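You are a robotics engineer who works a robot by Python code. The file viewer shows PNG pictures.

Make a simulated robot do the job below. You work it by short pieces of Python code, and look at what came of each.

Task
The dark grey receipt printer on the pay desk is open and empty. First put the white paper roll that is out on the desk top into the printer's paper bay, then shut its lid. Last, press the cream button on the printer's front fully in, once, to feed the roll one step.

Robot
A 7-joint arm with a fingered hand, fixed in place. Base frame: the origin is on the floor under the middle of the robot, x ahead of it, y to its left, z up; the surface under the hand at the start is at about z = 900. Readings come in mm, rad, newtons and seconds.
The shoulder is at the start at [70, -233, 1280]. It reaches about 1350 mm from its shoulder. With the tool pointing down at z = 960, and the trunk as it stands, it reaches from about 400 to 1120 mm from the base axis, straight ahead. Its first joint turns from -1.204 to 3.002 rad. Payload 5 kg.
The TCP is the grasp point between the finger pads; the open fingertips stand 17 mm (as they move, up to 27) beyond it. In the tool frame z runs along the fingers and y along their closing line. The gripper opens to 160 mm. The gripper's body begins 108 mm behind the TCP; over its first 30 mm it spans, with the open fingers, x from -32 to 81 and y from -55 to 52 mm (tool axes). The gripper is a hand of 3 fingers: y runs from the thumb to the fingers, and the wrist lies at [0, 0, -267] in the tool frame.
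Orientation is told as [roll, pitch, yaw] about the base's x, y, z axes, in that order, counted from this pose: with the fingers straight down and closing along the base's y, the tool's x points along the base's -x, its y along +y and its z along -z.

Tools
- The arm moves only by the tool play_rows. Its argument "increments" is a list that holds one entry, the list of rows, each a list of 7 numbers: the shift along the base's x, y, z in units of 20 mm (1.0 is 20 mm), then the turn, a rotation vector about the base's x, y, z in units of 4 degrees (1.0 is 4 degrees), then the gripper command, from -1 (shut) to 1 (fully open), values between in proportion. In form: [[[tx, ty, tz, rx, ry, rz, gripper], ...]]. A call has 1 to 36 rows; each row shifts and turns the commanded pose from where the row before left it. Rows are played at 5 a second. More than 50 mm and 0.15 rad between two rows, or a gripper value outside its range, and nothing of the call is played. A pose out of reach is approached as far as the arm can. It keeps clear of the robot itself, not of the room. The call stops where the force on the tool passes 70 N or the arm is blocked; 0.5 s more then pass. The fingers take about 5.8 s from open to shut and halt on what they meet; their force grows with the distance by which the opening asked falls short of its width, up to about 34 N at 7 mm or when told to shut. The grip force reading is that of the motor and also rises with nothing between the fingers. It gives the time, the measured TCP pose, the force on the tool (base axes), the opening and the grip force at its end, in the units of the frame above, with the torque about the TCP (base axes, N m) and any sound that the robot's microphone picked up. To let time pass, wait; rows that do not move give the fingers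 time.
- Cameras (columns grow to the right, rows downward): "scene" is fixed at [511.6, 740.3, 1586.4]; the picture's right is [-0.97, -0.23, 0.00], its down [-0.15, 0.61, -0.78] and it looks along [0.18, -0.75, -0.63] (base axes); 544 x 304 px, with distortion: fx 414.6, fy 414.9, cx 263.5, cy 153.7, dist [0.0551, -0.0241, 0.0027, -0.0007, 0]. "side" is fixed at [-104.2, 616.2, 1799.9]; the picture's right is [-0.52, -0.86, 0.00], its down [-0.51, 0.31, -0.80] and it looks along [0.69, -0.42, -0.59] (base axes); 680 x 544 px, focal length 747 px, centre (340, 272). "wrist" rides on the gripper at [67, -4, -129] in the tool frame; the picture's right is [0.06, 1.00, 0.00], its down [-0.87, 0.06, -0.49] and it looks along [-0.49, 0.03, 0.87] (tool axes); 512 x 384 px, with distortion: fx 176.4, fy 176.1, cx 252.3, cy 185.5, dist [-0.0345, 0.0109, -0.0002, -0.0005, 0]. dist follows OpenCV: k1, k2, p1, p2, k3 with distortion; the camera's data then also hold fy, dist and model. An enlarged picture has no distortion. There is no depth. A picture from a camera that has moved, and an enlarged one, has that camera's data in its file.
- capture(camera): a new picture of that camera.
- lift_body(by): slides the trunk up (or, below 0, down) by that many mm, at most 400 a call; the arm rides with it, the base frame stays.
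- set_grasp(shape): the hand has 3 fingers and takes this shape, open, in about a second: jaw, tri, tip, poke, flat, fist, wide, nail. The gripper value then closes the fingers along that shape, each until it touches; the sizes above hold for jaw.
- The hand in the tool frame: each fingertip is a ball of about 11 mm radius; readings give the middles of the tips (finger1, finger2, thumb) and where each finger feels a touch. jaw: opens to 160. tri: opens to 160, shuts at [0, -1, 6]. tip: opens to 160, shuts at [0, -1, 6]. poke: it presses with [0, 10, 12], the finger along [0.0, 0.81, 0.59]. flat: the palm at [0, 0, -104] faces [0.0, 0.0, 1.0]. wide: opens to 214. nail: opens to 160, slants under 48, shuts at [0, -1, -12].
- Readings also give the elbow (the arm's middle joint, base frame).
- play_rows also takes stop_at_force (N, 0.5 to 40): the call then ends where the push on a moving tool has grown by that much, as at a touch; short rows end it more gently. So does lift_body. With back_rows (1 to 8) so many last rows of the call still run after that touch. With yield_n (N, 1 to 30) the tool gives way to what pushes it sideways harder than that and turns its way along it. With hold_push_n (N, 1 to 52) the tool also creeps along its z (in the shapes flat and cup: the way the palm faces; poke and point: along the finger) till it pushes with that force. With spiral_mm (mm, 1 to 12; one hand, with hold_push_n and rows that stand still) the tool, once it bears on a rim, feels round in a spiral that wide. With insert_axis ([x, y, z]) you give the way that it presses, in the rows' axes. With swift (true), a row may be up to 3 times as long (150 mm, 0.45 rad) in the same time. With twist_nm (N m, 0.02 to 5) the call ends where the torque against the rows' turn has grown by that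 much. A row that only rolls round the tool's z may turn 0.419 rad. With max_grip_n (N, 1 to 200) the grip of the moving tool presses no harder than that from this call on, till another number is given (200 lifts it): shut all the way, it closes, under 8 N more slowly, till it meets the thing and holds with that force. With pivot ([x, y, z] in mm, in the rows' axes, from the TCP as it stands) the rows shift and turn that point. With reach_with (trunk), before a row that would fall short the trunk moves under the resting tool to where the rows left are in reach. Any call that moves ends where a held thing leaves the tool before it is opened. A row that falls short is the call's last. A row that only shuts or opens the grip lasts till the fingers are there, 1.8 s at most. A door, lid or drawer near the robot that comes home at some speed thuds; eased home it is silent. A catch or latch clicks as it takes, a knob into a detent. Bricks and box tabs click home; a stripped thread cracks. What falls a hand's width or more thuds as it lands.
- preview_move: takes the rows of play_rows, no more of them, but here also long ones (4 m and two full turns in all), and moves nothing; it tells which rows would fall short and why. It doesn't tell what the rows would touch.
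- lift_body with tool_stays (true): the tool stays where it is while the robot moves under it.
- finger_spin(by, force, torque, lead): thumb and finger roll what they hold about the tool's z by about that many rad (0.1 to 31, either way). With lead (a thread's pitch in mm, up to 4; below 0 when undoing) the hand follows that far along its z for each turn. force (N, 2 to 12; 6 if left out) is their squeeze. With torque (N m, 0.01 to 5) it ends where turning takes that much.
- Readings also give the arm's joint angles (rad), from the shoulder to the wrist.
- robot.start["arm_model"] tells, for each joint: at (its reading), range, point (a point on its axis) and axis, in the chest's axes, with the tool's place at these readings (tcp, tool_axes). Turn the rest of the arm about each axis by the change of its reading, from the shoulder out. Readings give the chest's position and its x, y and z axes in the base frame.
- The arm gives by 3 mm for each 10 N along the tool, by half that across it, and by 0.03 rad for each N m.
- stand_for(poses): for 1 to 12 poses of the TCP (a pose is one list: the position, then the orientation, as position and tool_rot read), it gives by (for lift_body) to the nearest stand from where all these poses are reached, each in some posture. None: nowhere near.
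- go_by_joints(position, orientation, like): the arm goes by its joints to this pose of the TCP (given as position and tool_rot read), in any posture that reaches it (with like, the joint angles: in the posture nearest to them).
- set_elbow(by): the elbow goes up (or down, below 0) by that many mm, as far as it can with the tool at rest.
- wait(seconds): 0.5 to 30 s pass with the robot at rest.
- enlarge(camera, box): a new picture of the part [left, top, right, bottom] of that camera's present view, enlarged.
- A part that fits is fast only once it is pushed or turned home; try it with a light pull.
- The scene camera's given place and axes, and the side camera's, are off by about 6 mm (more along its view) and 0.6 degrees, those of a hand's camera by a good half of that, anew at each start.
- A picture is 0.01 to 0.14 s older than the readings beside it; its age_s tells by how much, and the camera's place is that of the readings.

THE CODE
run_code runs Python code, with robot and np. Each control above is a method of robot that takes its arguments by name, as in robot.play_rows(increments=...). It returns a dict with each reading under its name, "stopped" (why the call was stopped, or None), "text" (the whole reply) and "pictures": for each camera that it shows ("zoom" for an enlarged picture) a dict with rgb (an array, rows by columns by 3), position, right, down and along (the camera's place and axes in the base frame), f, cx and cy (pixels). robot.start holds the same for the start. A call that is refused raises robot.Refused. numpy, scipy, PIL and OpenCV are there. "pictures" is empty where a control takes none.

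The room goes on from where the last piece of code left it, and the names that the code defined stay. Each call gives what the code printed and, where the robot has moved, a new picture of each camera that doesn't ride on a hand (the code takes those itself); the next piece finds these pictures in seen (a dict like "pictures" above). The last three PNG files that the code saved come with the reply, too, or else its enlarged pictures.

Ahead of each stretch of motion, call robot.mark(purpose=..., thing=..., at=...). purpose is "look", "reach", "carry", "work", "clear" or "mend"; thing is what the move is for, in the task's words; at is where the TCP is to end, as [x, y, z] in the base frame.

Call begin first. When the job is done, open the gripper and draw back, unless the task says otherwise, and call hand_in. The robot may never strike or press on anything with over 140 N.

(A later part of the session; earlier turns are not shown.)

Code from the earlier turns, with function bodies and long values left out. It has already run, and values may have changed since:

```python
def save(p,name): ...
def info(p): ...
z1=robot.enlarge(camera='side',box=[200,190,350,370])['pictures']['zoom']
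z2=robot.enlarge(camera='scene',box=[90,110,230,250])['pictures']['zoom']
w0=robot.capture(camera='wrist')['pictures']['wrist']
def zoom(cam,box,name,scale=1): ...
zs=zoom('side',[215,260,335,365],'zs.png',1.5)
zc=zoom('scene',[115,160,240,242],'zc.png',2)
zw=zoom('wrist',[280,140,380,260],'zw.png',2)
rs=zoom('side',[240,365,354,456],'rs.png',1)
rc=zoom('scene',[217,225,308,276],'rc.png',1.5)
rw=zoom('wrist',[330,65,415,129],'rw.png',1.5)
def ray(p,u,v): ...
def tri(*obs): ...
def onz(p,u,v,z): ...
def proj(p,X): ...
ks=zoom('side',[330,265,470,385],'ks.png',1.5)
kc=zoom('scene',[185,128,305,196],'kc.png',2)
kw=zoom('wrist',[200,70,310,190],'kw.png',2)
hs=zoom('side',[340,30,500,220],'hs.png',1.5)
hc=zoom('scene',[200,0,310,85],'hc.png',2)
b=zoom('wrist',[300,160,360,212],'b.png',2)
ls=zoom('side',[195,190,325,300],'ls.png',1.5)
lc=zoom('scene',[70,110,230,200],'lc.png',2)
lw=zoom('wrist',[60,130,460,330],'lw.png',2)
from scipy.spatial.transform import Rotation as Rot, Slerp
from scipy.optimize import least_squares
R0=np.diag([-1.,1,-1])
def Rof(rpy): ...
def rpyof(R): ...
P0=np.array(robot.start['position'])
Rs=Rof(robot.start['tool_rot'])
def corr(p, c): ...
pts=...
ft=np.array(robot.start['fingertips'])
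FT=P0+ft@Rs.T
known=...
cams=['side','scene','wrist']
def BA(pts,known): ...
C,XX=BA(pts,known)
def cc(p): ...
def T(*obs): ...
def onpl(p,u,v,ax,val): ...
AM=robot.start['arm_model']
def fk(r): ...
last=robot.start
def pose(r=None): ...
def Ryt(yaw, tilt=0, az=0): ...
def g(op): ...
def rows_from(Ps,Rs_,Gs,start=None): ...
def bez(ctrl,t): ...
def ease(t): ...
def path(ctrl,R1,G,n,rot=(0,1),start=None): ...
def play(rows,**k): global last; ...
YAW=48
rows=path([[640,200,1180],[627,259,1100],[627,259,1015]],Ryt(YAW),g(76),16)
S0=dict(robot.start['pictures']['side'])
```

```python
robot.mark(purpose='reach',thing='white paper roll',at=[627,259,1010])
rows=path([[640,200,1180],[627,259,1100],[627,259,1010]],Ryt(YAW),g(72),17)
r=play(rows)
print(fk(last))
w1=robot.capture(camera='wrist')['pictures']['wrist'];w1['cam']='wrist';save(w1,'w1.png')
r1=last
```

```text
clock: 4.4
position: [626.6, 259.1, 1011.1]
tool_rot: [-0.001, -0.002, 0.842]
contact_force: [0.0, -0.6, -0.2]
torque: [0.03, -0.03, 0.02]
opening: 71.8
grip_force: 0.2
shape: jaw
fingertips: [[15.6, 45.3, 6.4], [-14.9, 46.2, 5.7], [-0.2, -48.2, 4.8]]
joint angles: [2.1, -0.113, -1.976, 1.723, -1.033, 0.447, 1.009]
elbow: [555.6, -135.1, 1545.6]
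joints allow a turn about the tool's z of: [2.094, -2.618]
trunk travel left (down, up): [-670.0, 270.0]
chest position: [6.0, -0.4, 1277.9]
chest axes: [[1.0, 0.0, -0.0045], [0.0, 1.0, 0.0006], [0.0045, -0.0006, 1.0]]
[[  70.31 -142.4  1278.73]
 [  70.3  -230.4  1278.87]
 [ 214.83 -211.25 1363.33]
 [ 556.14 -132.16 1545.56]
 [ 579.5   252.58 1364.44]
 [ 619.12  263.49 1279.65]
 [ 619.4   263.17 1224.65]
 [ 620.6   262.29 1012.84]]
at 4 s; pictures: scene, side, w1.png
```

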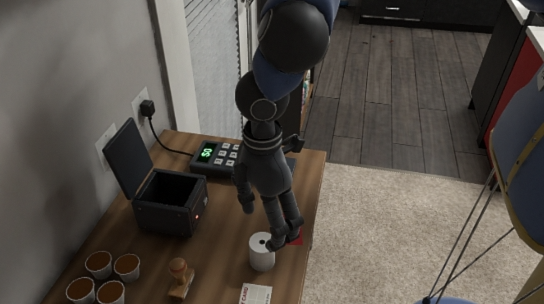

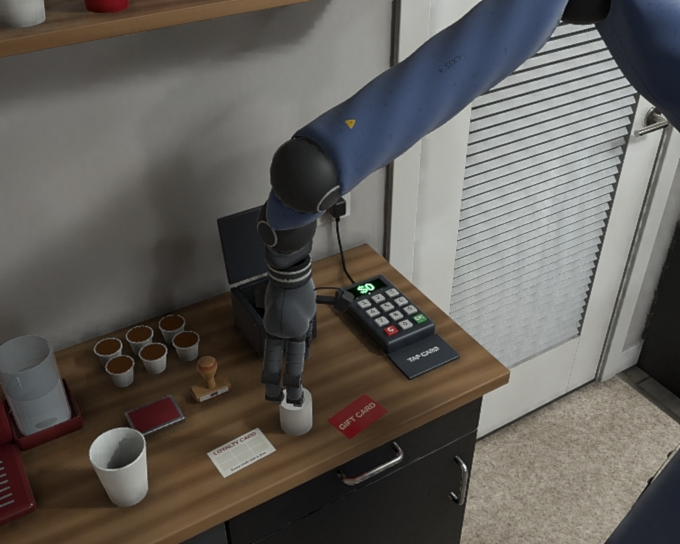

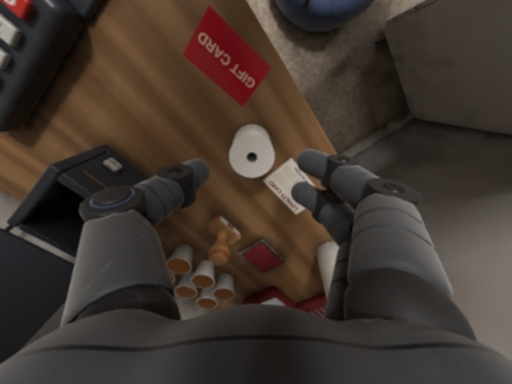

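```python
def Z(cam,box,name,scale=1):
    z=zoom(cam,box,name,scale);z['cam']=cam;return z
a1=Z('wrist',[170,0,370,220],'a1.png',2)
a2=Z('wrist',[0,110,220,280],'a2.png',2)
a3=Z('scene',[205,170,345,275],'a3.png',2)
for n in ['roll','gift','gift2','loy','loy2']: print(n,proj(cc(a1),XX[n]))
for n in ['btn','bNR','bFR']: print(n,proj(cc(a2),XX[n]))
```

```text
a1.png 599.0 449.7 648.9 (768, 1024, 3)
a2.png 778.2 1152.5 340.9 (768, 1024, 3)
a3.png 2444.2 476.7 -95.1 (614, 1088, 3)
roll [444.39 550.84]
gift [412.35 375.87]
gift2 [514.17 239.12]
loy [482.11 630.53]
loy2 [580.34 552.73]
btn [523.42 239.96]
bNR [255.87 312.91]
bFR [ 98.96 518.86]
at 4 s; pictures: a1.png, a2.png, a3.png
```

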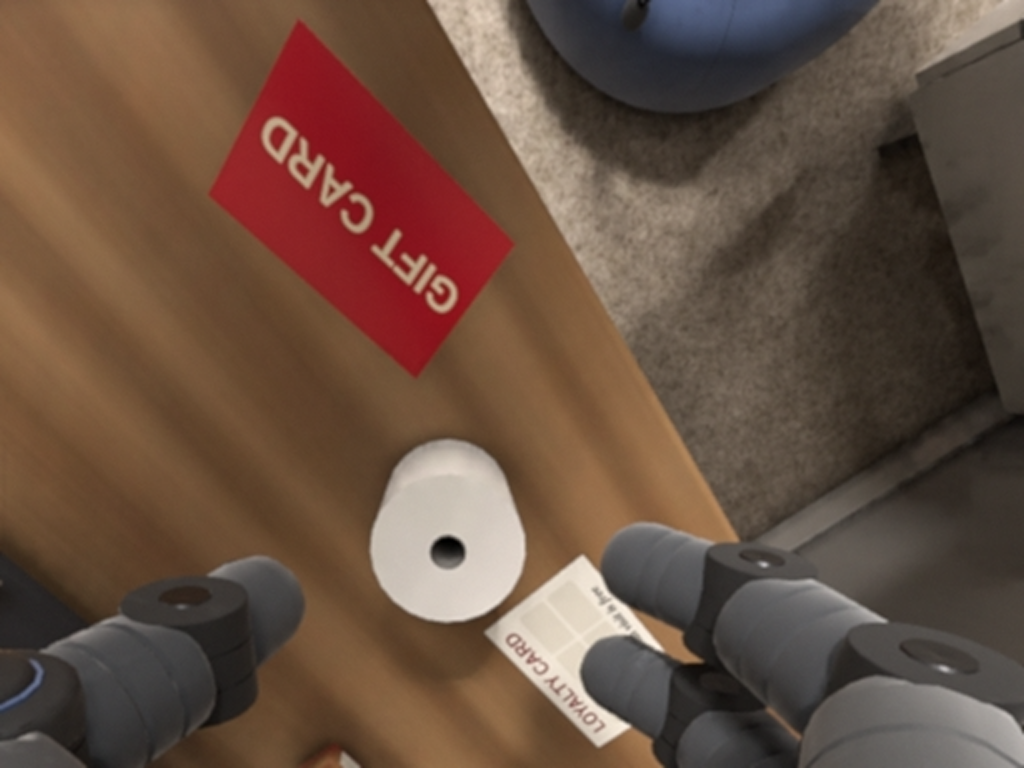

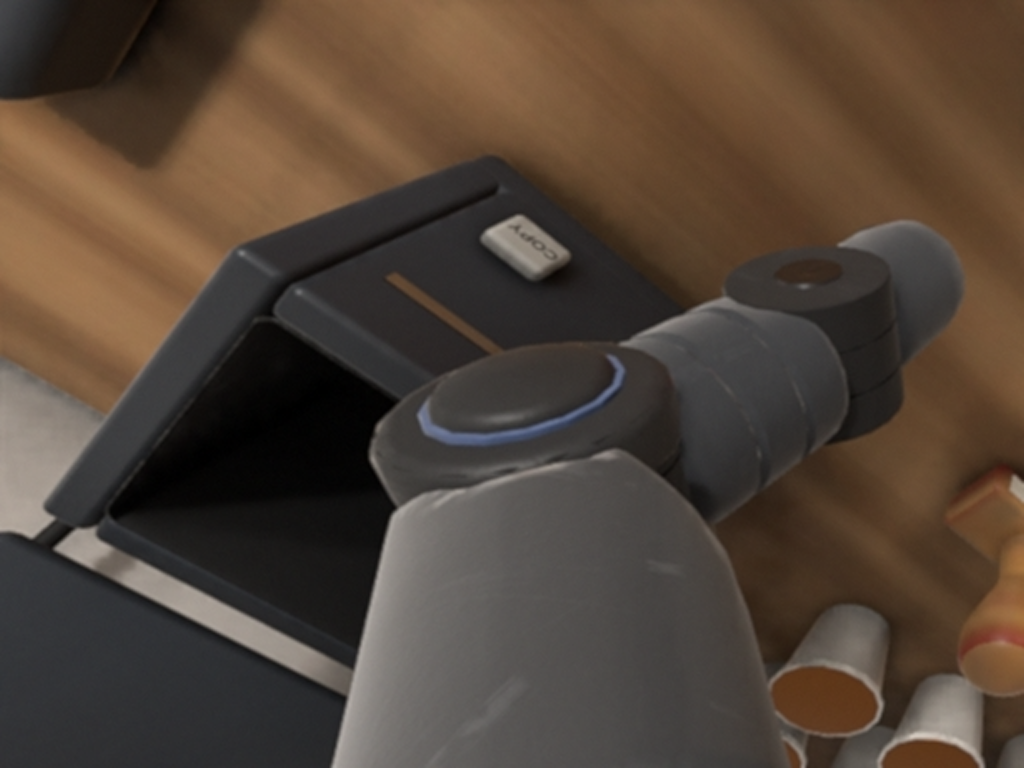

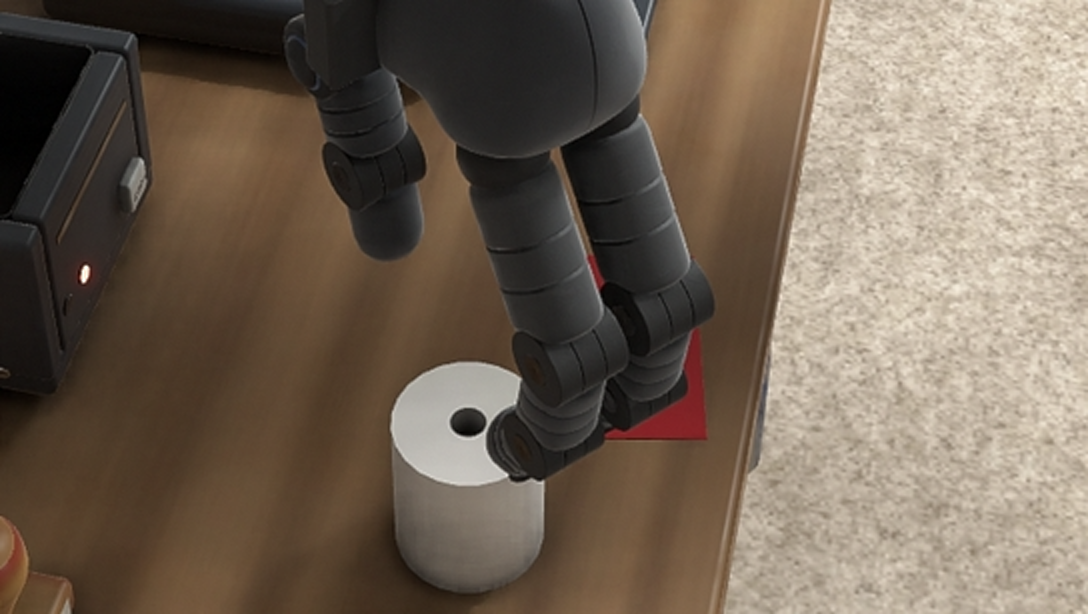

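```python
pts['roll'].append((a1,448,552));pts['gift'].append((a1,416,378));pts['gift2'].append((a1,515,243));pts['loy'].append((a1,484,632));pts['loy2'].append((a1,582,554))
pts['btn'].append((a2,531,243));pts['bNR'].append((a2,260,315));pts['bFR'].append((a2,105,517))
P1,R1=pose();ft1=np.array(last['fingertips']);FT1=P1+ft1@R1.T
for f in FT1: print(proj(cc(a1),f),proj(cc(a3),f))
C,XX=BA(pts,known)
def ontool(p,u,v,xt,PR=None):
    P,R=PR or pose();o,d=ray(cc(p),u,v);o=R.T@(o-P);d=R.T@d;return o+d*(xt-o[0])/d[0]
print('f1 dist',ontool(a1,762,558,28.5),'mid',ontool(a1,940,655,30))
print('th dist',ontool(a2,808,272,14),'mid',ontool(a2,520,388,17))
print('start f1',ontool(lw,810,215,28.5,(P0,Rs)),ontool(lw,872,281,30,(P0,Rs)),'th',ontool(lw,180,224,14,(P0,Rs)),ontool(lw,140,296,17,(P0,Rs)))
```

```text
[635.62 567.38] [597.51 396.74]
[615.13 676.09] [516.96 444.25]
[250.1  607.82] [382.29 228.19]
cost 18.933618831716874 164
[[-3.83  1.05  0.73 -2.03  0.58 -0.28]
 [ 2.68  6.03 -7.18 -3.92 -0.35  5.14]
 [-1.22  1.37 -1.15  2.74  3.9   0.78]]
roll [626.59 260.26 957.3 ] [0.94 0.73 1.17]
gift [607.14 216.41 900.77] [0.92 0.7  1.32]
gift2 [554.52 205.28 901.32] [0.84 0.7  1.43]
loy [650.11 316.71 900.46] [1.09 0.86 1.31]
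loy2 [595.3  312.74 900.06] [0.98 0.84 1.34]
led [778.45 209.56 935.73] [1.2  0.83 1.17]
led2 [779.46 224.4  935.14] [1.21 0.83 1.16]
bFR [887.58 148.15 985.56] [1.34 0.93 1.05]
bNR [792.08 146.82 985.07] [1.14 0.8  1.04]
bNL [790.98 232.43 984.76] [1.19 0.82 1.07]
bFL [887.33 232.45 985.15] [1.38 0.93 1.09]
btn [774.37 164.25 935.35] [1.17 0.78 1.15]
s1 [881.71 245.58 973.67] [1.68 1.21 1.52]
s2 [797.5  245.5  973.97] [1.43 1.1  1.46]
s3 [881.8  245.47 918.45] [1.75 1.24 1.66]
s4 [797.44 245.37 918.71] [1.5  1.12 1.58]
k0 [703.67  -0.79 937.12] [1.   0.81 1.32]
k8 [732.32  -0.69 937.43] [1.06 0.84 1.31]
k3 [790.39 -31.61 937.5 ] [1.17 0.94 1.35]
kC [703.26  30.02 937.19] [1.   0.78 1.29]
deskc [ 996.99 -108.82  899.49] [1.73 1.34 1.66]
sock [1000.2    90.85 1059.74] [1.48 1.13 1.09]
f1 dist [ 28.5  61.  -19. ] mid [ 30.    66.58 -59.28]
th dist [ 14.   -52.74 -20.32] mid [ 17.   -68.13 -59.4 ]
start f1 [ 28.5   79.41 -24.27] [ 30.    65.96 -61.59] th [ 14.   -85.14 -21.37] [ 17.   -68.45 -59.92]
at 4 s; pictures: none, as the robot has not moved
```

```python
GP=np.array([627.5,259.5,955.5])
robot.mark(purpose='reach',thing='white paper roll',at=GP.tolist())
rows=path([GP],Ryt(YAW),[g(x) for x in [72,72,68,68,64,64,60]],7)+[[0,0,0,0,0,0,-1]]*2
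r=play(rows,max_grip_n=12)
r2=last
b1=Z('wrist',[130,90,400,260],'b1.png',2)
b2=Z('scene',[215,205,325,285],'b2.png',2)
b3=Z('side',[240,350,354,445],'b3.png',1)
```

```text
clock: 7.5
position: [627.2, 259.1, 954.3]
tool_rot: [0.002, 0.0, 0.831]
contact_force: [0.0, -0.9, -0.5]
mean force: [0.08, -0.27, -0.41]
torque: [0.01, -0.02, 0.0]
opening: 41.1
grip_force: 12.4
shape: jaw
fingertips: [[14.5, 30.6, 5.5], [-15.3, 32.7, 5.3], [0.3, -30.8, 4.6]]
touch: [[9.7, 25.2, 6.5], [-12.4, 24.9, 5.4], [-1.0, -21.8, 4.5]]
joint angles: [2.03, -0.133, -2.019, 1.716, -1.004, 0.377, 1.021]
elbow: [571.4, -127.7, 1509.2]
joints allow a turn about the tool's z of: [2.094, -2.443]
trunk travel left (down, up): [-670.0, 270.0]
chest position: [5.3, -0.2, 1279.0]
chest axes: [[1.0, 0.0, -0.0046], [0.0, 1.0, 0.0005], [0.0046, -0.0005, 1.0]]
b1.png 653.8 462.5 424.5 (768, 1024, 3)
b2.png 3219.4 493.9 -396.3 (614, 1088, 3)
b3.png 4279.4 586.2 -446.7 (544, 680, 3)
at 8 s; pictures: scene, side, b1.png, b2.png, b3.png
```

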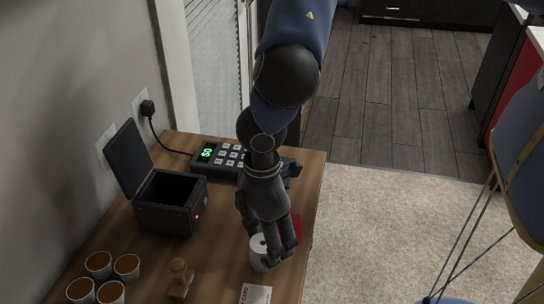

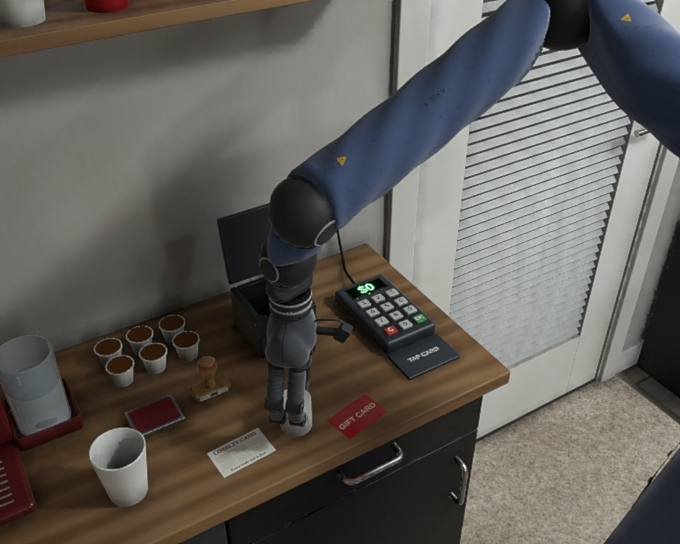

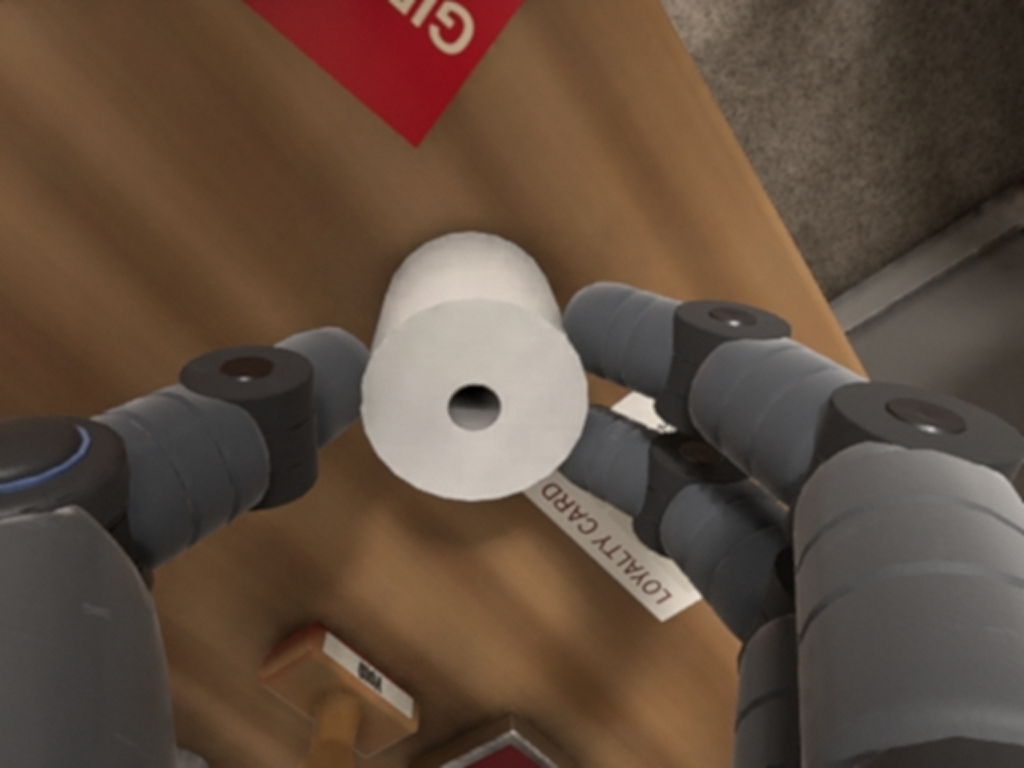

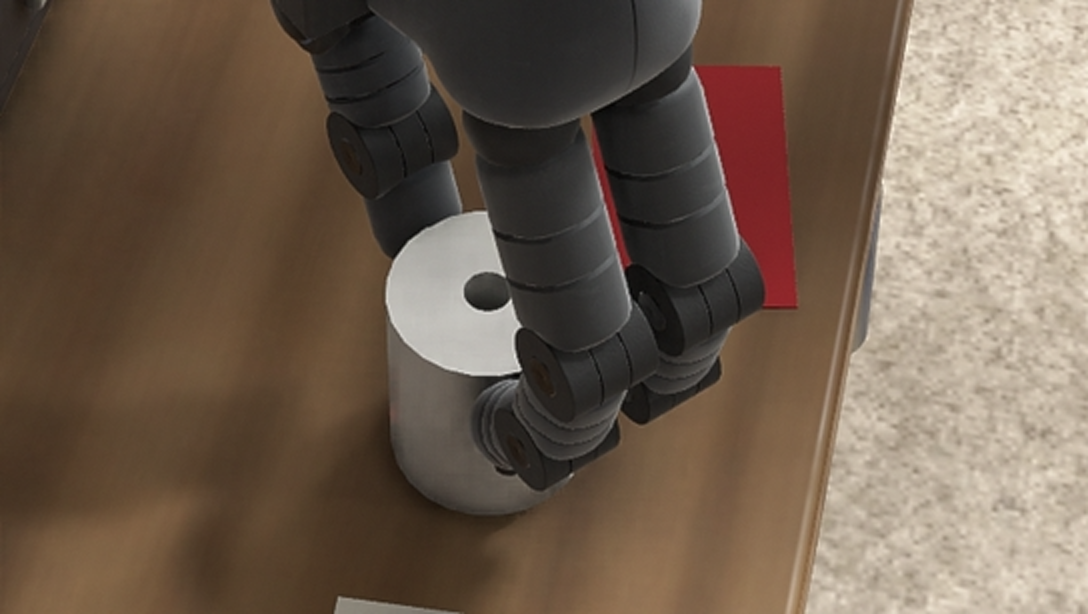

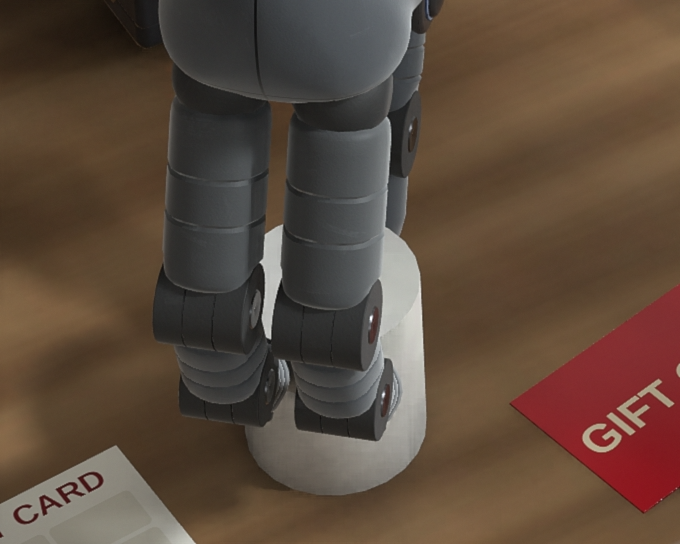

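```python
P2,R2=pose()
def TT(*obs):
    X,e=T(*obs);return R2.T@(X-P2),e
print('roll',TT((b1,474,407),(b2,487,291)),T((b1,474,407),(b2,487,291)))
print('f1 dist',TT((b1,733,316),(b3,386,399)),'mid',TT((b1,925,413),(b3,375,326)))
print('f2 dist inner',TT((b1,700,452),(b3,272,385)))
print('th dist',TT((b1,247,368),(b3,412,135)))
print('f2 outer',ontool(b2,516,453,-27),ontool(b2,542,375,-28.5),'th outer',ontool(b2,347,155,-13.5))
print('th mid',ontool(b1,15,450,17))
```

```text
roll (array([-1.21,  3.64, -4.18]), [0.3, 0.3]) (array([625.33, 262.44, 958.49]), [0.3, 0.3])
f1 dist (array([ 26.38,  50.15, -13.32]), [0.6, 0.6]) mid (array([ 27.5 ,  61.81, -52.65]), [0.5, 0.5])
f2 dist inner (array([ -3.59,  51.22, -13.44]), [0.6, 0.6])
th dist (array([ 12.28, -40.23, -18.74]), [0.6, 0.6])
f2 outer [-27.    53.8  -16.02] [-28.5   65.94 -58.88] th outer [-13.5  -38.96 -21.58]
th mid [ 17.   -58.39 -58.61]
at 8 s; pictures: none, as the robot has not moved
```

```python
def disc(c,r,hw):
    a=np.linspace(0,2*np.pi,24,endpoint=False)
    return [[c[0]+s*hw,c[1]+r*np.cos(t),c[2]+r*np.sin(t),0] for s in (-1,1) for t in a]
def caps(a,b_,r1,r2,n=8):
    return [[*(np.array(a)*(1-t)+np.array(b_)*t),r1*(1-t)+r2*t] for t in np.linspace(0,1,n)]
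def handpts(do=0):
    S=[]
    for x,yt,yd in [(14.5,30.6,50.2),(-15.3,32.7,51.5)]:
        tip=[x,yt+do,5.5];dj=[x,yd+0.75*do,-13.7-0.2*do];mj=[x,62.5+0.4*do,-53]
        S+=caps(tip,dj,10,10.5)+caps(dj,mj,11,12)+disc(dj,11.5,11.5)+disc(mj,13.5,13)+caps(mj,[x,45,-104],13,13)
    tip=[0,-30.8-do,4.6];dj=[0,-40-0.75*do,-19];mj=[0,-60-0.5*do,-56]
    S+=caps(tip,dj,11.5,11.5)+caps(dj,mj,12,13)+disc(dj,12.5,12.5)+disc(mj,15,15)+caps(mj,[0,-40,-104],15,15)
    return np.array(S)
def sdbox(P,lo,hi):
    q=np.maximum(np.array(lo)-P,P-np.array(hi));return np.linalg.norm(np.maximum(q,0),axis=-1)+np.minimum(q.max(-1),0)
WALLS=[([779.5,134.5,905],[791.5,245,985]),([887.4,134.5,905],[899.4,245,985]),([779.5,134.5,905],[899.4,147.4,985]),([779.5,232.4,905],[899.4,245,985])]
def sdlid(P,al=100.3,H=(897,992)):
    a=np.radians(al);u=np.array([-np.cos(a),0,np.sin(a)]);n=np.array([np.sin(a),0,np.cos(a)])
    D=P-np.array([H[0],0,H[1]]);return sdbox(np.stack([D@u,D[...,1],D@n],-1),[0,134.5,0],[126,245,9])
def clear(P,R,S):
    W=P+S[:,:3]@R.T
    return [float((sdbox(W,*w)-S[:,3]).min()) for w in WALLS]+[float((sdlid(W)-S[:,3]).min())]
from scipy.optimize import minimize
for do in [0,4]:
  S=handpts(do)
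  for z in [990,986,984,982,980,977,974,972]:
    best=None
    for y0 in [40,50,60]:
        s=minimize(lambda v:-min(clear(np.array([v[0],v[1],z]),Ryt(v[2]),S)),[845,185,y0],method='Nelder-Mead',options=dict(initial_simplex=np.array([845,185,y0])+np.r_[np.zeros((1,3)),np.eye(3)*3]))
        if best is None or s.fun<best.fun:best=s
    print(do,z,best.x,np.array(clear(np.array([*best.x[:2],z]),Ryt(best.x[2]),S)))
print('floor',onpl(b,470,483,0,886),onpl(b,470,483,1,231))
```

```text
0 990 [839.63 183.1   46.03] [ 2.42 13.27  2.42  2.42  2.42]
0 986 [840.57 182.37  46.12] [ 0.71 10.37  0.71  0.71  0.71]
0 984 [841.03 182.02  46.06] [-0.06  8.41 -0.06 -0.06 -0.06]
0 982 [841.51 181.65  46.21] [-0.99  6.45 -0.99 -0.99 -0.99]
0 980 [841.8  180.68  45.05] [-2.8   5.14 -2.78 -2.8  -0.81]
0 977 [845.33 180.    48.33] [-4.26  0.17 -2.83 -4.26 -3.95]
0 974 [842.67 180.25  45.1 ] [-5.18  1.31 -4.91 -5.35 -2.77]
0 972 [846.43 179.07  51.59] [-5.07 -3.04 -4.99 -5.05 -5.07]
4 990 [839.7 183.4  46.7] [ 0.44 10.34  0.44  0.44  0.44]
4 986 [840.56 182.75  46.72] [-1.13  8.54 -1.13 -1.13 -1.13]
4 984 [841.07 182.38  46.66] [-1.95  7.22 -1.95 -1.95 -1.95]
4 982 [841.4  182.11  46.74] [-2.68  5.41 -2.68 -2.68 -2.68]
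4 980 [846.84 182.04  47.49] [-1.61  0.59 -2.74 -3.52 -3.52]
4 977 [843.96 180.62  48.15] [-4.61  0.17 -4.57 -4.61 -3.94]
4 974 [845.67 179.95  49.19] [-5.36 -2.83 -5.39 -5.39 -4.48]
4 972 [846.43 179.76  49.45] [-5.7  -4.58 -5.7  -5.7  -5.16]
floor [886.   230.45 923.38] [886.59 231.   922.37]
at 8 s; pictures: none, as the robot has not moved
```

```python
def Rv(v): return Rot.from_euler('z',v[0],degrees=True).as_matrix()@Rot.from_rotvec(np.radians([v[1],v[2],0])).as_matrix()@R0
a=np.linspace(0,2*np.pi,36,endpoint=False)
ROLL=np.array([[-1.2+25*np.cos(t),3+25*np.sin(t),z,0] for t in a for z in (-3.2,25,53.8)])
S=np.r_[handpts(2),ROLL]
for tx in [-15,-10,-5,0,5,10,15]:
  for ty in [-8,0,8]:
    best=None
    for y0 in [35,45,55]:
        def f(v):
            c=min(clear(np.array([v[0],v[1],v[3]]),Rv([v[2],tx,ty]),S));return v[3]+30*max(0,0.5-c)
        x0=np.array([840,183,y0,990.])
        s=minimize(f,x0,method='Nelder-Mead',options=dict(initial_simplex=x0+np.r_[np.zeros((1,4)),np.eye(4)*3],maxiter=600))
        if best is None or s.fun<best.fun:best=s
    v=best.x;R=Rv([v[2],tx,ty]);P=np.array([v[0],v[1],v[3]]);W=P+ROLL[:,:3]@R.T
    print(tx,ty,v,'low',W[:,2].min().round(1),'centre',W.mean(0),np.array(clear(P,R,S)))
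```

```text
-15 -8 [849.44 178.36  35.77 996.2 ] low 936.8 centre [855.35 178.21 971.49] [ 1.22  0.5   2.37  0.5  17.55]
-15 0 [846.12 179.49  45.   997.1 ] low 937.9 centre [849.53 177.78 971.98] [ 0.84  8.12  0.62  0.5  11.35]
-15 8 [ 845.62  183.96   56.95 1000.77] low 941.1 centre [847.38 180.03 975.73] [ 5.07 11.29  1.15  0.5   2.32]
-10 -8 [851.8  180.38  43.47 991.63] low 933.3 centre [856.18 182.61 966.7 ] [0.5  0.59 0.52 0.52 6.83]
-10 0 [846.64 180.33  53.38 992.27] low 934.4 centre [848.5  180.44 966.94] [0.73 5.01 4.15 0.5  0.74]
-10 8 [841.59 181.3   51.35 995.98] low 937.3 centre [841.25 178.58 970.72] [ 2.47 12.    0.6   0.5   1.82]
-5 -8 [847.46 183.07  46.54 990.91] low 933.7 centre [850.12 187.05 965.96] [0.5  4.69 2.4  1.35 3.87]
-5 0 [843.78 181.29  48.27 988.53] low 932.5 centre [843.98 182.71 963.16] [0.72 7.48 0.51 0.5  0.5 ]
-5 8 [838.96 181.12  47.7  991.26] low 933.7 centre [836.8  179.93 965.98] [ 0.53 13.1   0.54  0.5   0.53]
0 -8 [844.44 182.94  47.39 986.54] low 930.0 centre [845.41 188.43 961.76] [0.5  6.08 0.51 1.57 0.61]
0 0 [840.18 182.81  46.37 987.66] low 933.9 centre [838.84 185.75 962.46] [ 0.5  10.7   0.51  0.5   0.5 ]
0 8 [836.21 182.95  45.05 990.93] low 934.0 centre [832.44 183.42 965.81] [ 0.61 14.58  0.5   0.51  0.5 ]
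5 -8 [840.69 185.38  46.11 985.32] low 928.6 centre [840.21 192.33 960.89] [0.5  7.12 0.61 0.5  0.5 ]
5 0 [836.93 184.71  44.12 987.84] low 932.3 centre [834.18 189.27 963.  ] [ 0.52 10.43  0.5   0.5   1.26]
5 8 [834.8  184.8   41.55 991.06] low 934.0 centre [829.65 187.16 966.3 ] [ 1.7  13.24  0.5   0.5   0.5 ]
10 -8 [838.48 187.66  43.73 988.22] low 930.9 centre [836.79 196.14 964.33] [2.79 7.89 0.5  0.63 1.62]
10 0 [834.65 186.46  43.12 988.07] low 931.3 centre [830.51 192.63 963.78] [0.5 9.5 0.5 0.5 0.5]
10 8 [834.29 186.59  38.54 991.95] low 934.3 centre [827.95 190.91 967.73] [ 4.2  12.55  0.5   0.5   0.5 ]
15 -8 [838.34 187.59  43.35 992.14] low 934.3 centre [835.25 197.57 968.98] [6.06 7.55 0.5  2.84 0.67]
15 0 [836.32 189.28  38.15 990.39] low 932.7 centre [831.44 197.43 966.82] [5.61 9.01 0.5  0.97 2.64]
15 8 [832.04 188.37  38.54 991.13] low 933.0 centre [824.43 194.36 967.64] [ 1.19 11.59  0.51  0.5   0.62]
at 8 s; pictures: none, as the robot has not moved
```

```python
sh=Z('side',[0,0,360,130],'sh.png',1.5)
ctrl=[[627,259,1030],[690,236,1066],[790,200,1072],[840.2,182.8,1075],[840.2,182.8,1022]]
rows=path(ctrl,Ryt(46.3),-1,16)
Pp=pose()[0]+np.cumsum(np.array(rows)[:,:3]*20,0)
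S=np.r_[handpts(0),ROLL]
for p in Pp: print(p,np.array(clear(p,Ryt(46.3),S)))
print(robot.preview_move(increments=[rows])['text'])
```

```text
sh.png 2117.3999999999996 963.5500000000001 770.9499999999999 (816, 1020, 3)
[627.23 259.08 957.22] [ 91.35 197.46 115.74  92.41 206.28]
[627.79 258.86 965.84] [ 93.31 198.15 117.3   94.23 206.63]
[630.32 257.91 979.6 ] [ 96.24 198.44 119.53  97.25 206.31]
[637.08 255.42 997.01] [ 99.28 196.72 120.96 100.14 202.76]
[ 650.06  250.68 1015.34] [ 94.46 191.22 120.97  94.79 193.27]
[ 669.26  243.7  1031.75] [ 86.05 181.81 111.54  86.56 177.31]
[ 693.04  235.11 1044.82] [ 63.14 165.71  96.12  63.14 156.26]
[ 719.42  225.61 1054.34] [ 39.64 145.2   78.33  39.75 132.  ]
[ 746.7   215.84 1060.47] [ 23.53 119.08  58.3   24.77 106.25]
[ 773.4   206.32 1063.26] [24.46 93.65 44.61 24.47 80.49]
[ 798.11  197.55 1062.43] [23.63 69.8  36.74 24.63 56.02]
[ 819.14  190.14 1057.01] [18.26 48.22 27.59 23.2  34.37]
[ 833.44  185.14 1046.07] [17.26 31.21 17.33 20.69 18.34]
[ 839.05  183.2  1033.47] [21.26 24.74 13.79 21.32 10.57]
[ 840.14  182.82 1024.92] [22.35 23.66 13.41 21.69  7.97]
[ 840.2  182.8 1022. ] [22.41 23.59 13.39 21.71  7.39]
every row is in reach
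fingertips at the last pose, as now bent (base frame): [[806.0, 194.0, 1016.0], [826.0, 218.0, 1016.0], [862.0, 163.0, 1018.0]]
at 8 s; pictures: scene, side, sh.png
```

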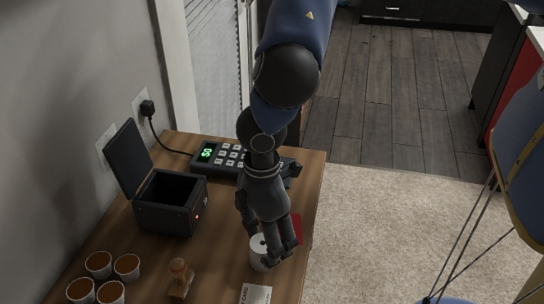

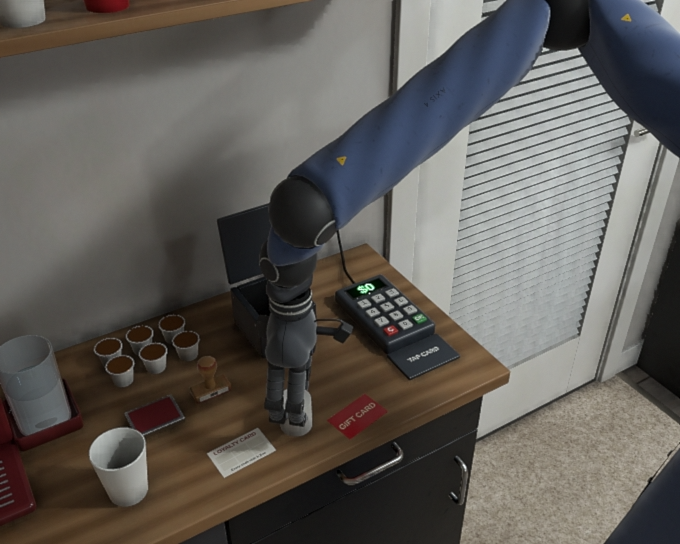

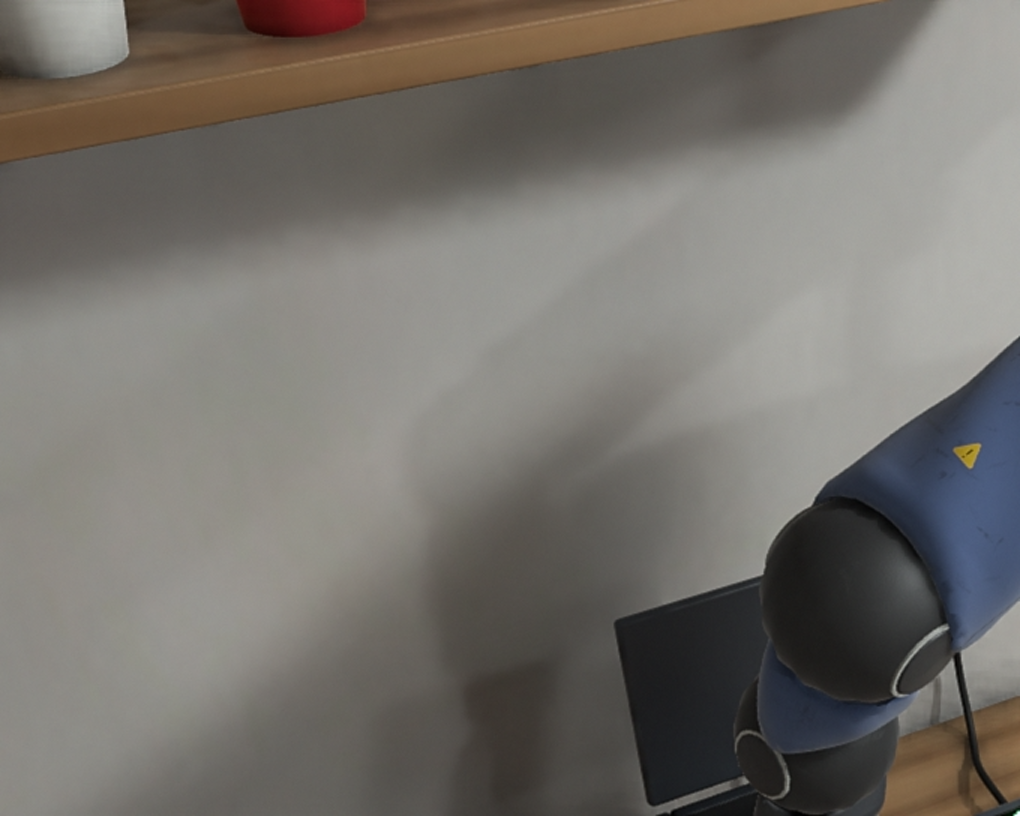

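```python
robot.mark(purpose='carry',thing='white paper roll',at=[840,183,986])
ctrl=[[627,259,1030],[690,236,1066],[790,200,1072],[839,183,1075],[839,183,1015]]
rows=path(ctrl,Ryt(46.3),-1,17)
r=play(rows);r3=last
print(fk(last))
c1=Z('wrist',[130,70,400,280],'c1.png',2)
c2=Z('scene',[105,135,235,225],'c2.png',2)
c3=Z('side',[205,225,345,350],'c3.png',1.5)
```

```text
clock: 11.4
position: [837.8, 182.8, 1014.3]
tool_rot: [-0.004, 0.002, 0.816]
contact_force: [0.2, -0.2, -0.6]
torque: [0.02, 0.01, -0.01]
opening: 40.7
grip_force: 11.8
shape: jaw
fingertips: [[14.5, 30.6, 5.5], [-14.4, 33.0, 7.8], [-0.1, -30.4, 4.5]]
touch: [[10.1, 25.0, 6.3], [-11.9, 24.8, 6.7], [-1.0, -21.1, 4.9]]
joint angles: [2.053, -0.098, -2.183, 1.321, -1.038, 0.613, 0.621]
elbow: [571.8, -147.1, 1519.0]
joints allow a turn about the tool's z of: [2.618, -3.84]
trunk travel left (down, up): [-670.0, 270.0]
chest position: [6.4, -1.3, 1279.9]
chest axes: [[1.0, 0.0, -0.0052], [0.0, 1.0, 0.0008], [0.0052, -0.0008, 1.0]]
[[  70.71 -143.3  1280.65]
 [  70.7  -231.3  1280.78]
 [ 219.33 -214.69 1358.38]
 [ 573.44 -145.26 1518.83]
 [ 776.56  195.51 1363.95]
 [ 830.88  187.91 1287.34]
 [ 831.24  187.54 1232.33]
 [ 832.86  186.41 1020.53]]
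c1.png 627.4 464.7 422.9 (768, 1024, 3)
c2.png 2838.2 1179.7 128.5 (614, 1088, 3)
c3.png 4878.450000000001 934.5999999999999 307.0 (816, 1020, 3)
at 11 s; pictures: scene, side, c1.png, c2.png, c3.png
```

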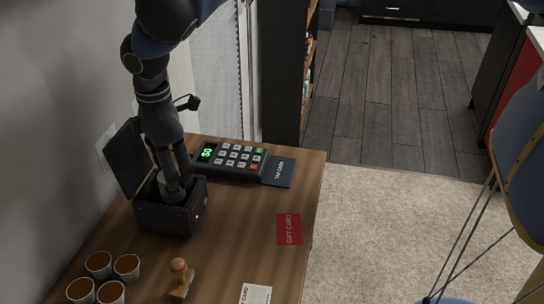

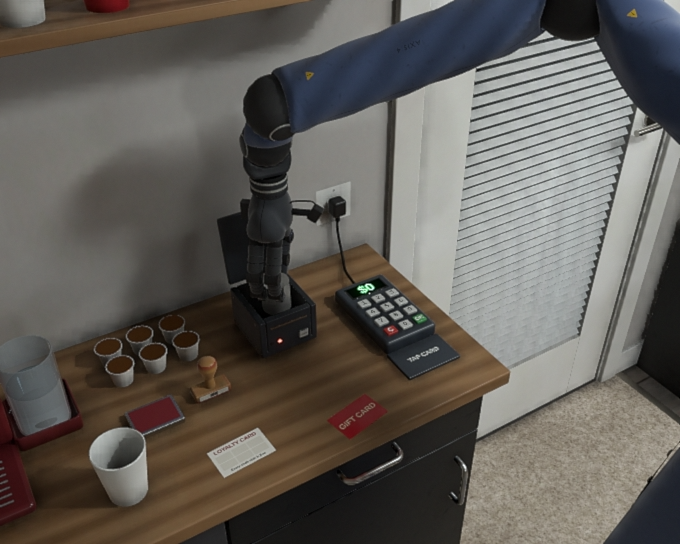

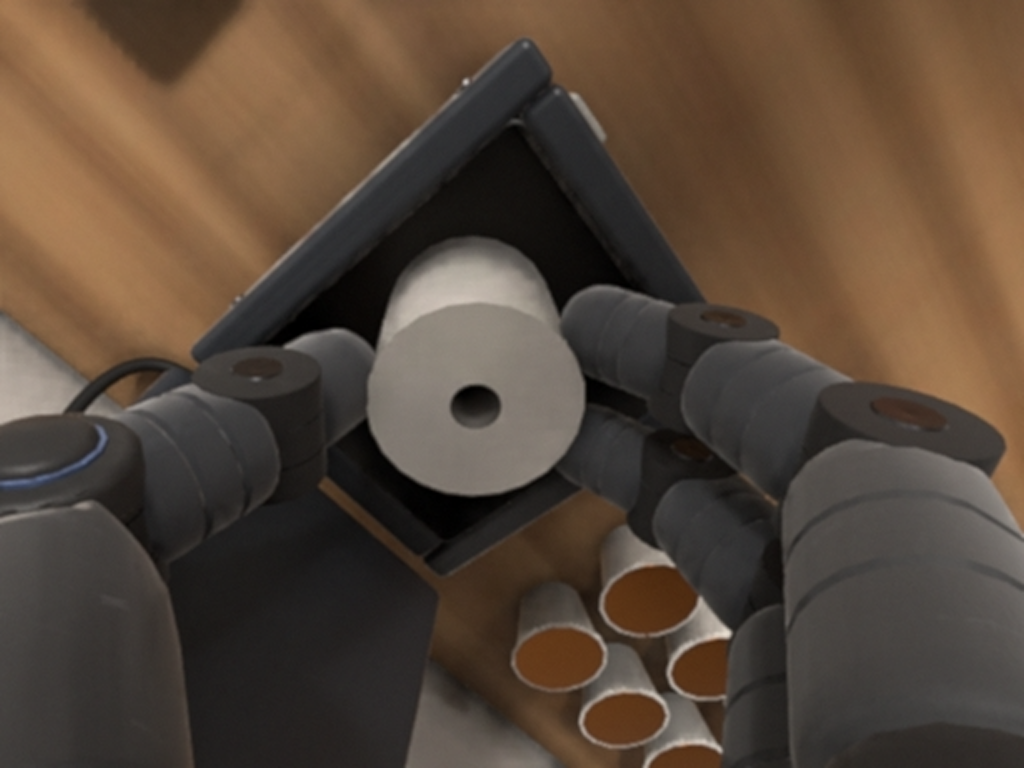

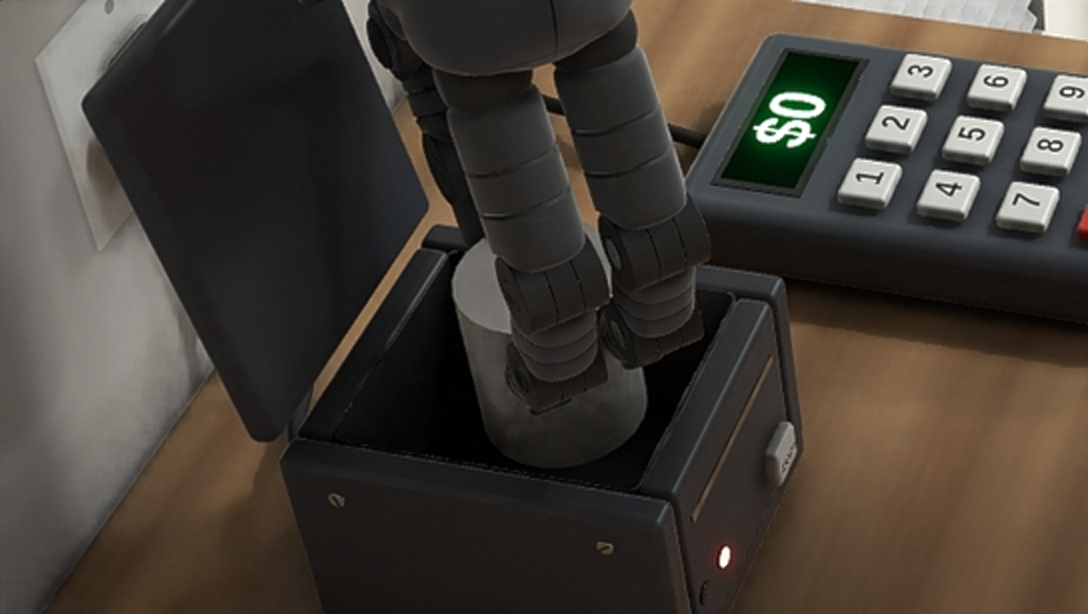

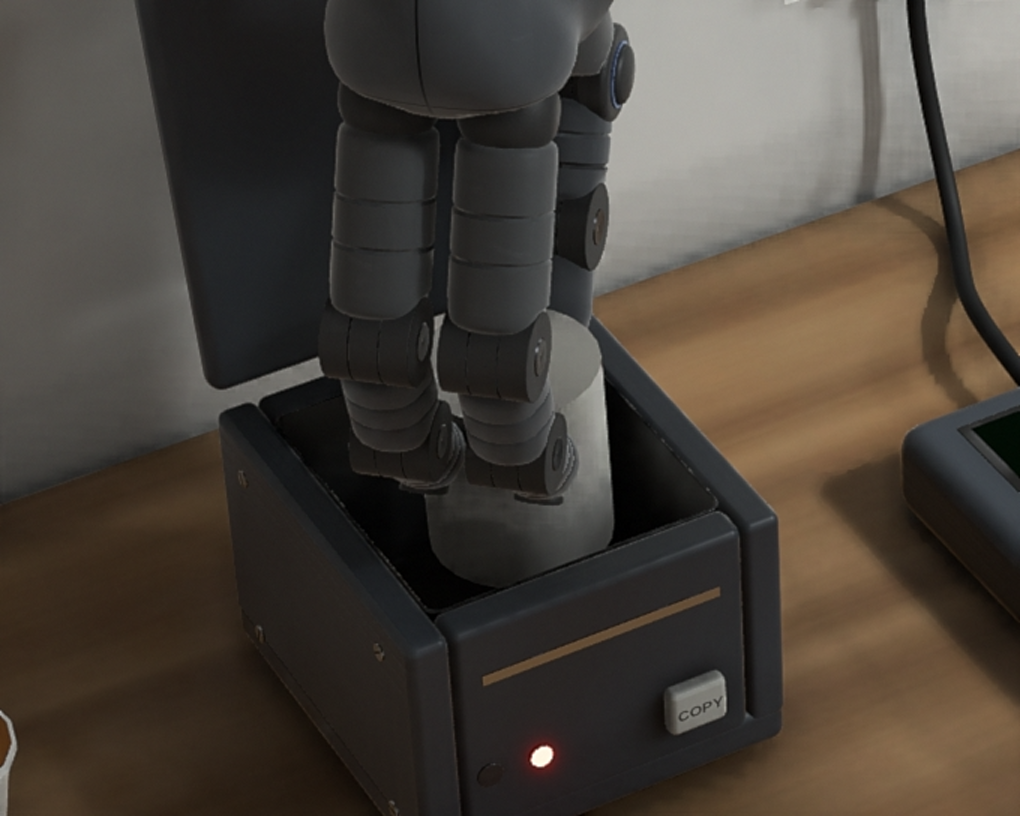

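```python
print(onpl(c1,517,118,2,985),XX['bNR'],onpl(c1,443,543,2,985),XX['bFL'])
print(T((c1,517,118),(c2,736,291),(c3,721,505)))
print('outer NR',onpl(c1,527,38,2,982),'outer FL',onpl(c1,442,576,2,983),'btn',onpl(c1,592,113,2,943))
P3,R3=pose()
for nm,ob in dict(f1d=[(c1,723,319),(c3,559,453)],f1m=[(c1,910,413),(c3,541,355)],thd=[(c1,257,369),(c3,599,226)],thm=[(c1,35,445),(c3,625,65)]).items():
    X,e=T(*ob);print(nm,X,R3.T@(X-P3),e)
print('lid corner',T((c1,438,597),(c2,272,437),(c3,217,388)))
```

```text
[792.33 145.82 985.  ] [792.08 146.82 985.07] [887.69 230.7  985.  ] [887.33 232.45 985.15]
(array([792.46, 145.96, 985.29]), [0.2, 0.4, 0.5])
outer NR [780.79 134.71 982.  ] outer FL [898.6  242.79 983.  ] btn [773.92 162.47 943.  ]
f1d [ 783.89  196.51 1028.46] [ 26.98  48.61 -14.3 ] [0.5, 0.5]
f1m [ 774.57  204.05 1068.5 ] [ 27.95  60.4  -54.38] [0.8, 0.8]
thd [ 859.91  144.52 1033.77] [ 12.77 -42.41 -19.27] [0.5, 0.5]
thm [ 871.17  128.37 1072.89] [ 16.9  -61.83 -58.31] [1.4, 1.4]
lid corner (array([899.71, 242.72, 992.26]), [0.1, 0.5, 0.5])
at 11 s; pictures: none, as the robot has not moved
```

```python
robot.mark(purpose='carry',thing='white paper roll',at=[840.8,181.6,983])
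Ps=[[839,182.3,1009],[840,182,1003],[840.4,181.8,998],[840.6,181.7,993.5],[840.8,181.6,990],[840.8,181.6,987.5],[840.8,181.6,985.8],[840.8,181.6,984.3],[840.8,181.6,983]]
rows=rows_from(np.array(Ps),[Ryt(46.3)]*len(Ps),[-1]*len(Ps))
r=play(rows,stop_at_force=3);r4=last
d1=Z('wrist',[130,70,400,280],'d1.png',2)
d2=Z('scene',[105,135,235,225],'d2.png',2)
d3=Z('side',[205,225,345,350],'d3.png',1.5)
```

```text
clock: 13.9
position: [840.4, 182.9, 985.0]
tool_rot: [-0.002, 0.003, 0.807]
contact_force: [1.2, 0.1, 0.4]
torque: [0.03, 0.04, 0.0]
opening: 40.5
grip_force: 11.7
shape: jaw
fingertips: [[14.5, 30.6, 5.5], [-14.4, 33.0, 7.8], [-0.1, -30.4, 4.5]]
touch: [[13.1, 30.1, 4.5], [-12.7, 25.0, 7.0], [-1.1, -23.1, 5.0]]
joint angles: [2.021, -0.105, -2.204, 1.314, -1.011, 0.592, 0.637]
elbow: [581.4, -144.4, 1502.1]
joints allow a turn about the tool's z of: [2.618, -3.84]
trunk travel left (down, up): [-670.0, 270.0]
chest position: [6.6, -1.4, 1280.3]
chest axes: [[1.0, 0.0, -0.0054], [0.0, 1.0, 0.0008], [0.0054, -0.0008, 1.0]]
stopped in row 9: the force on the tool changed by as much as was asked; the commanded pose now lies on the row's line, as far along as the tool got
d1.png 627.4 464.7 422.9 (768, 1024, 3)
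d2.png 2838.2 1179.7 128.5 (614, 1088, 3)
d3.png 4878.450000000001 934.5999999999999 307.0 (816, 1020, 3)
at 14 s; pictures: scene, side, d1.png, d2.png, d3.png
```

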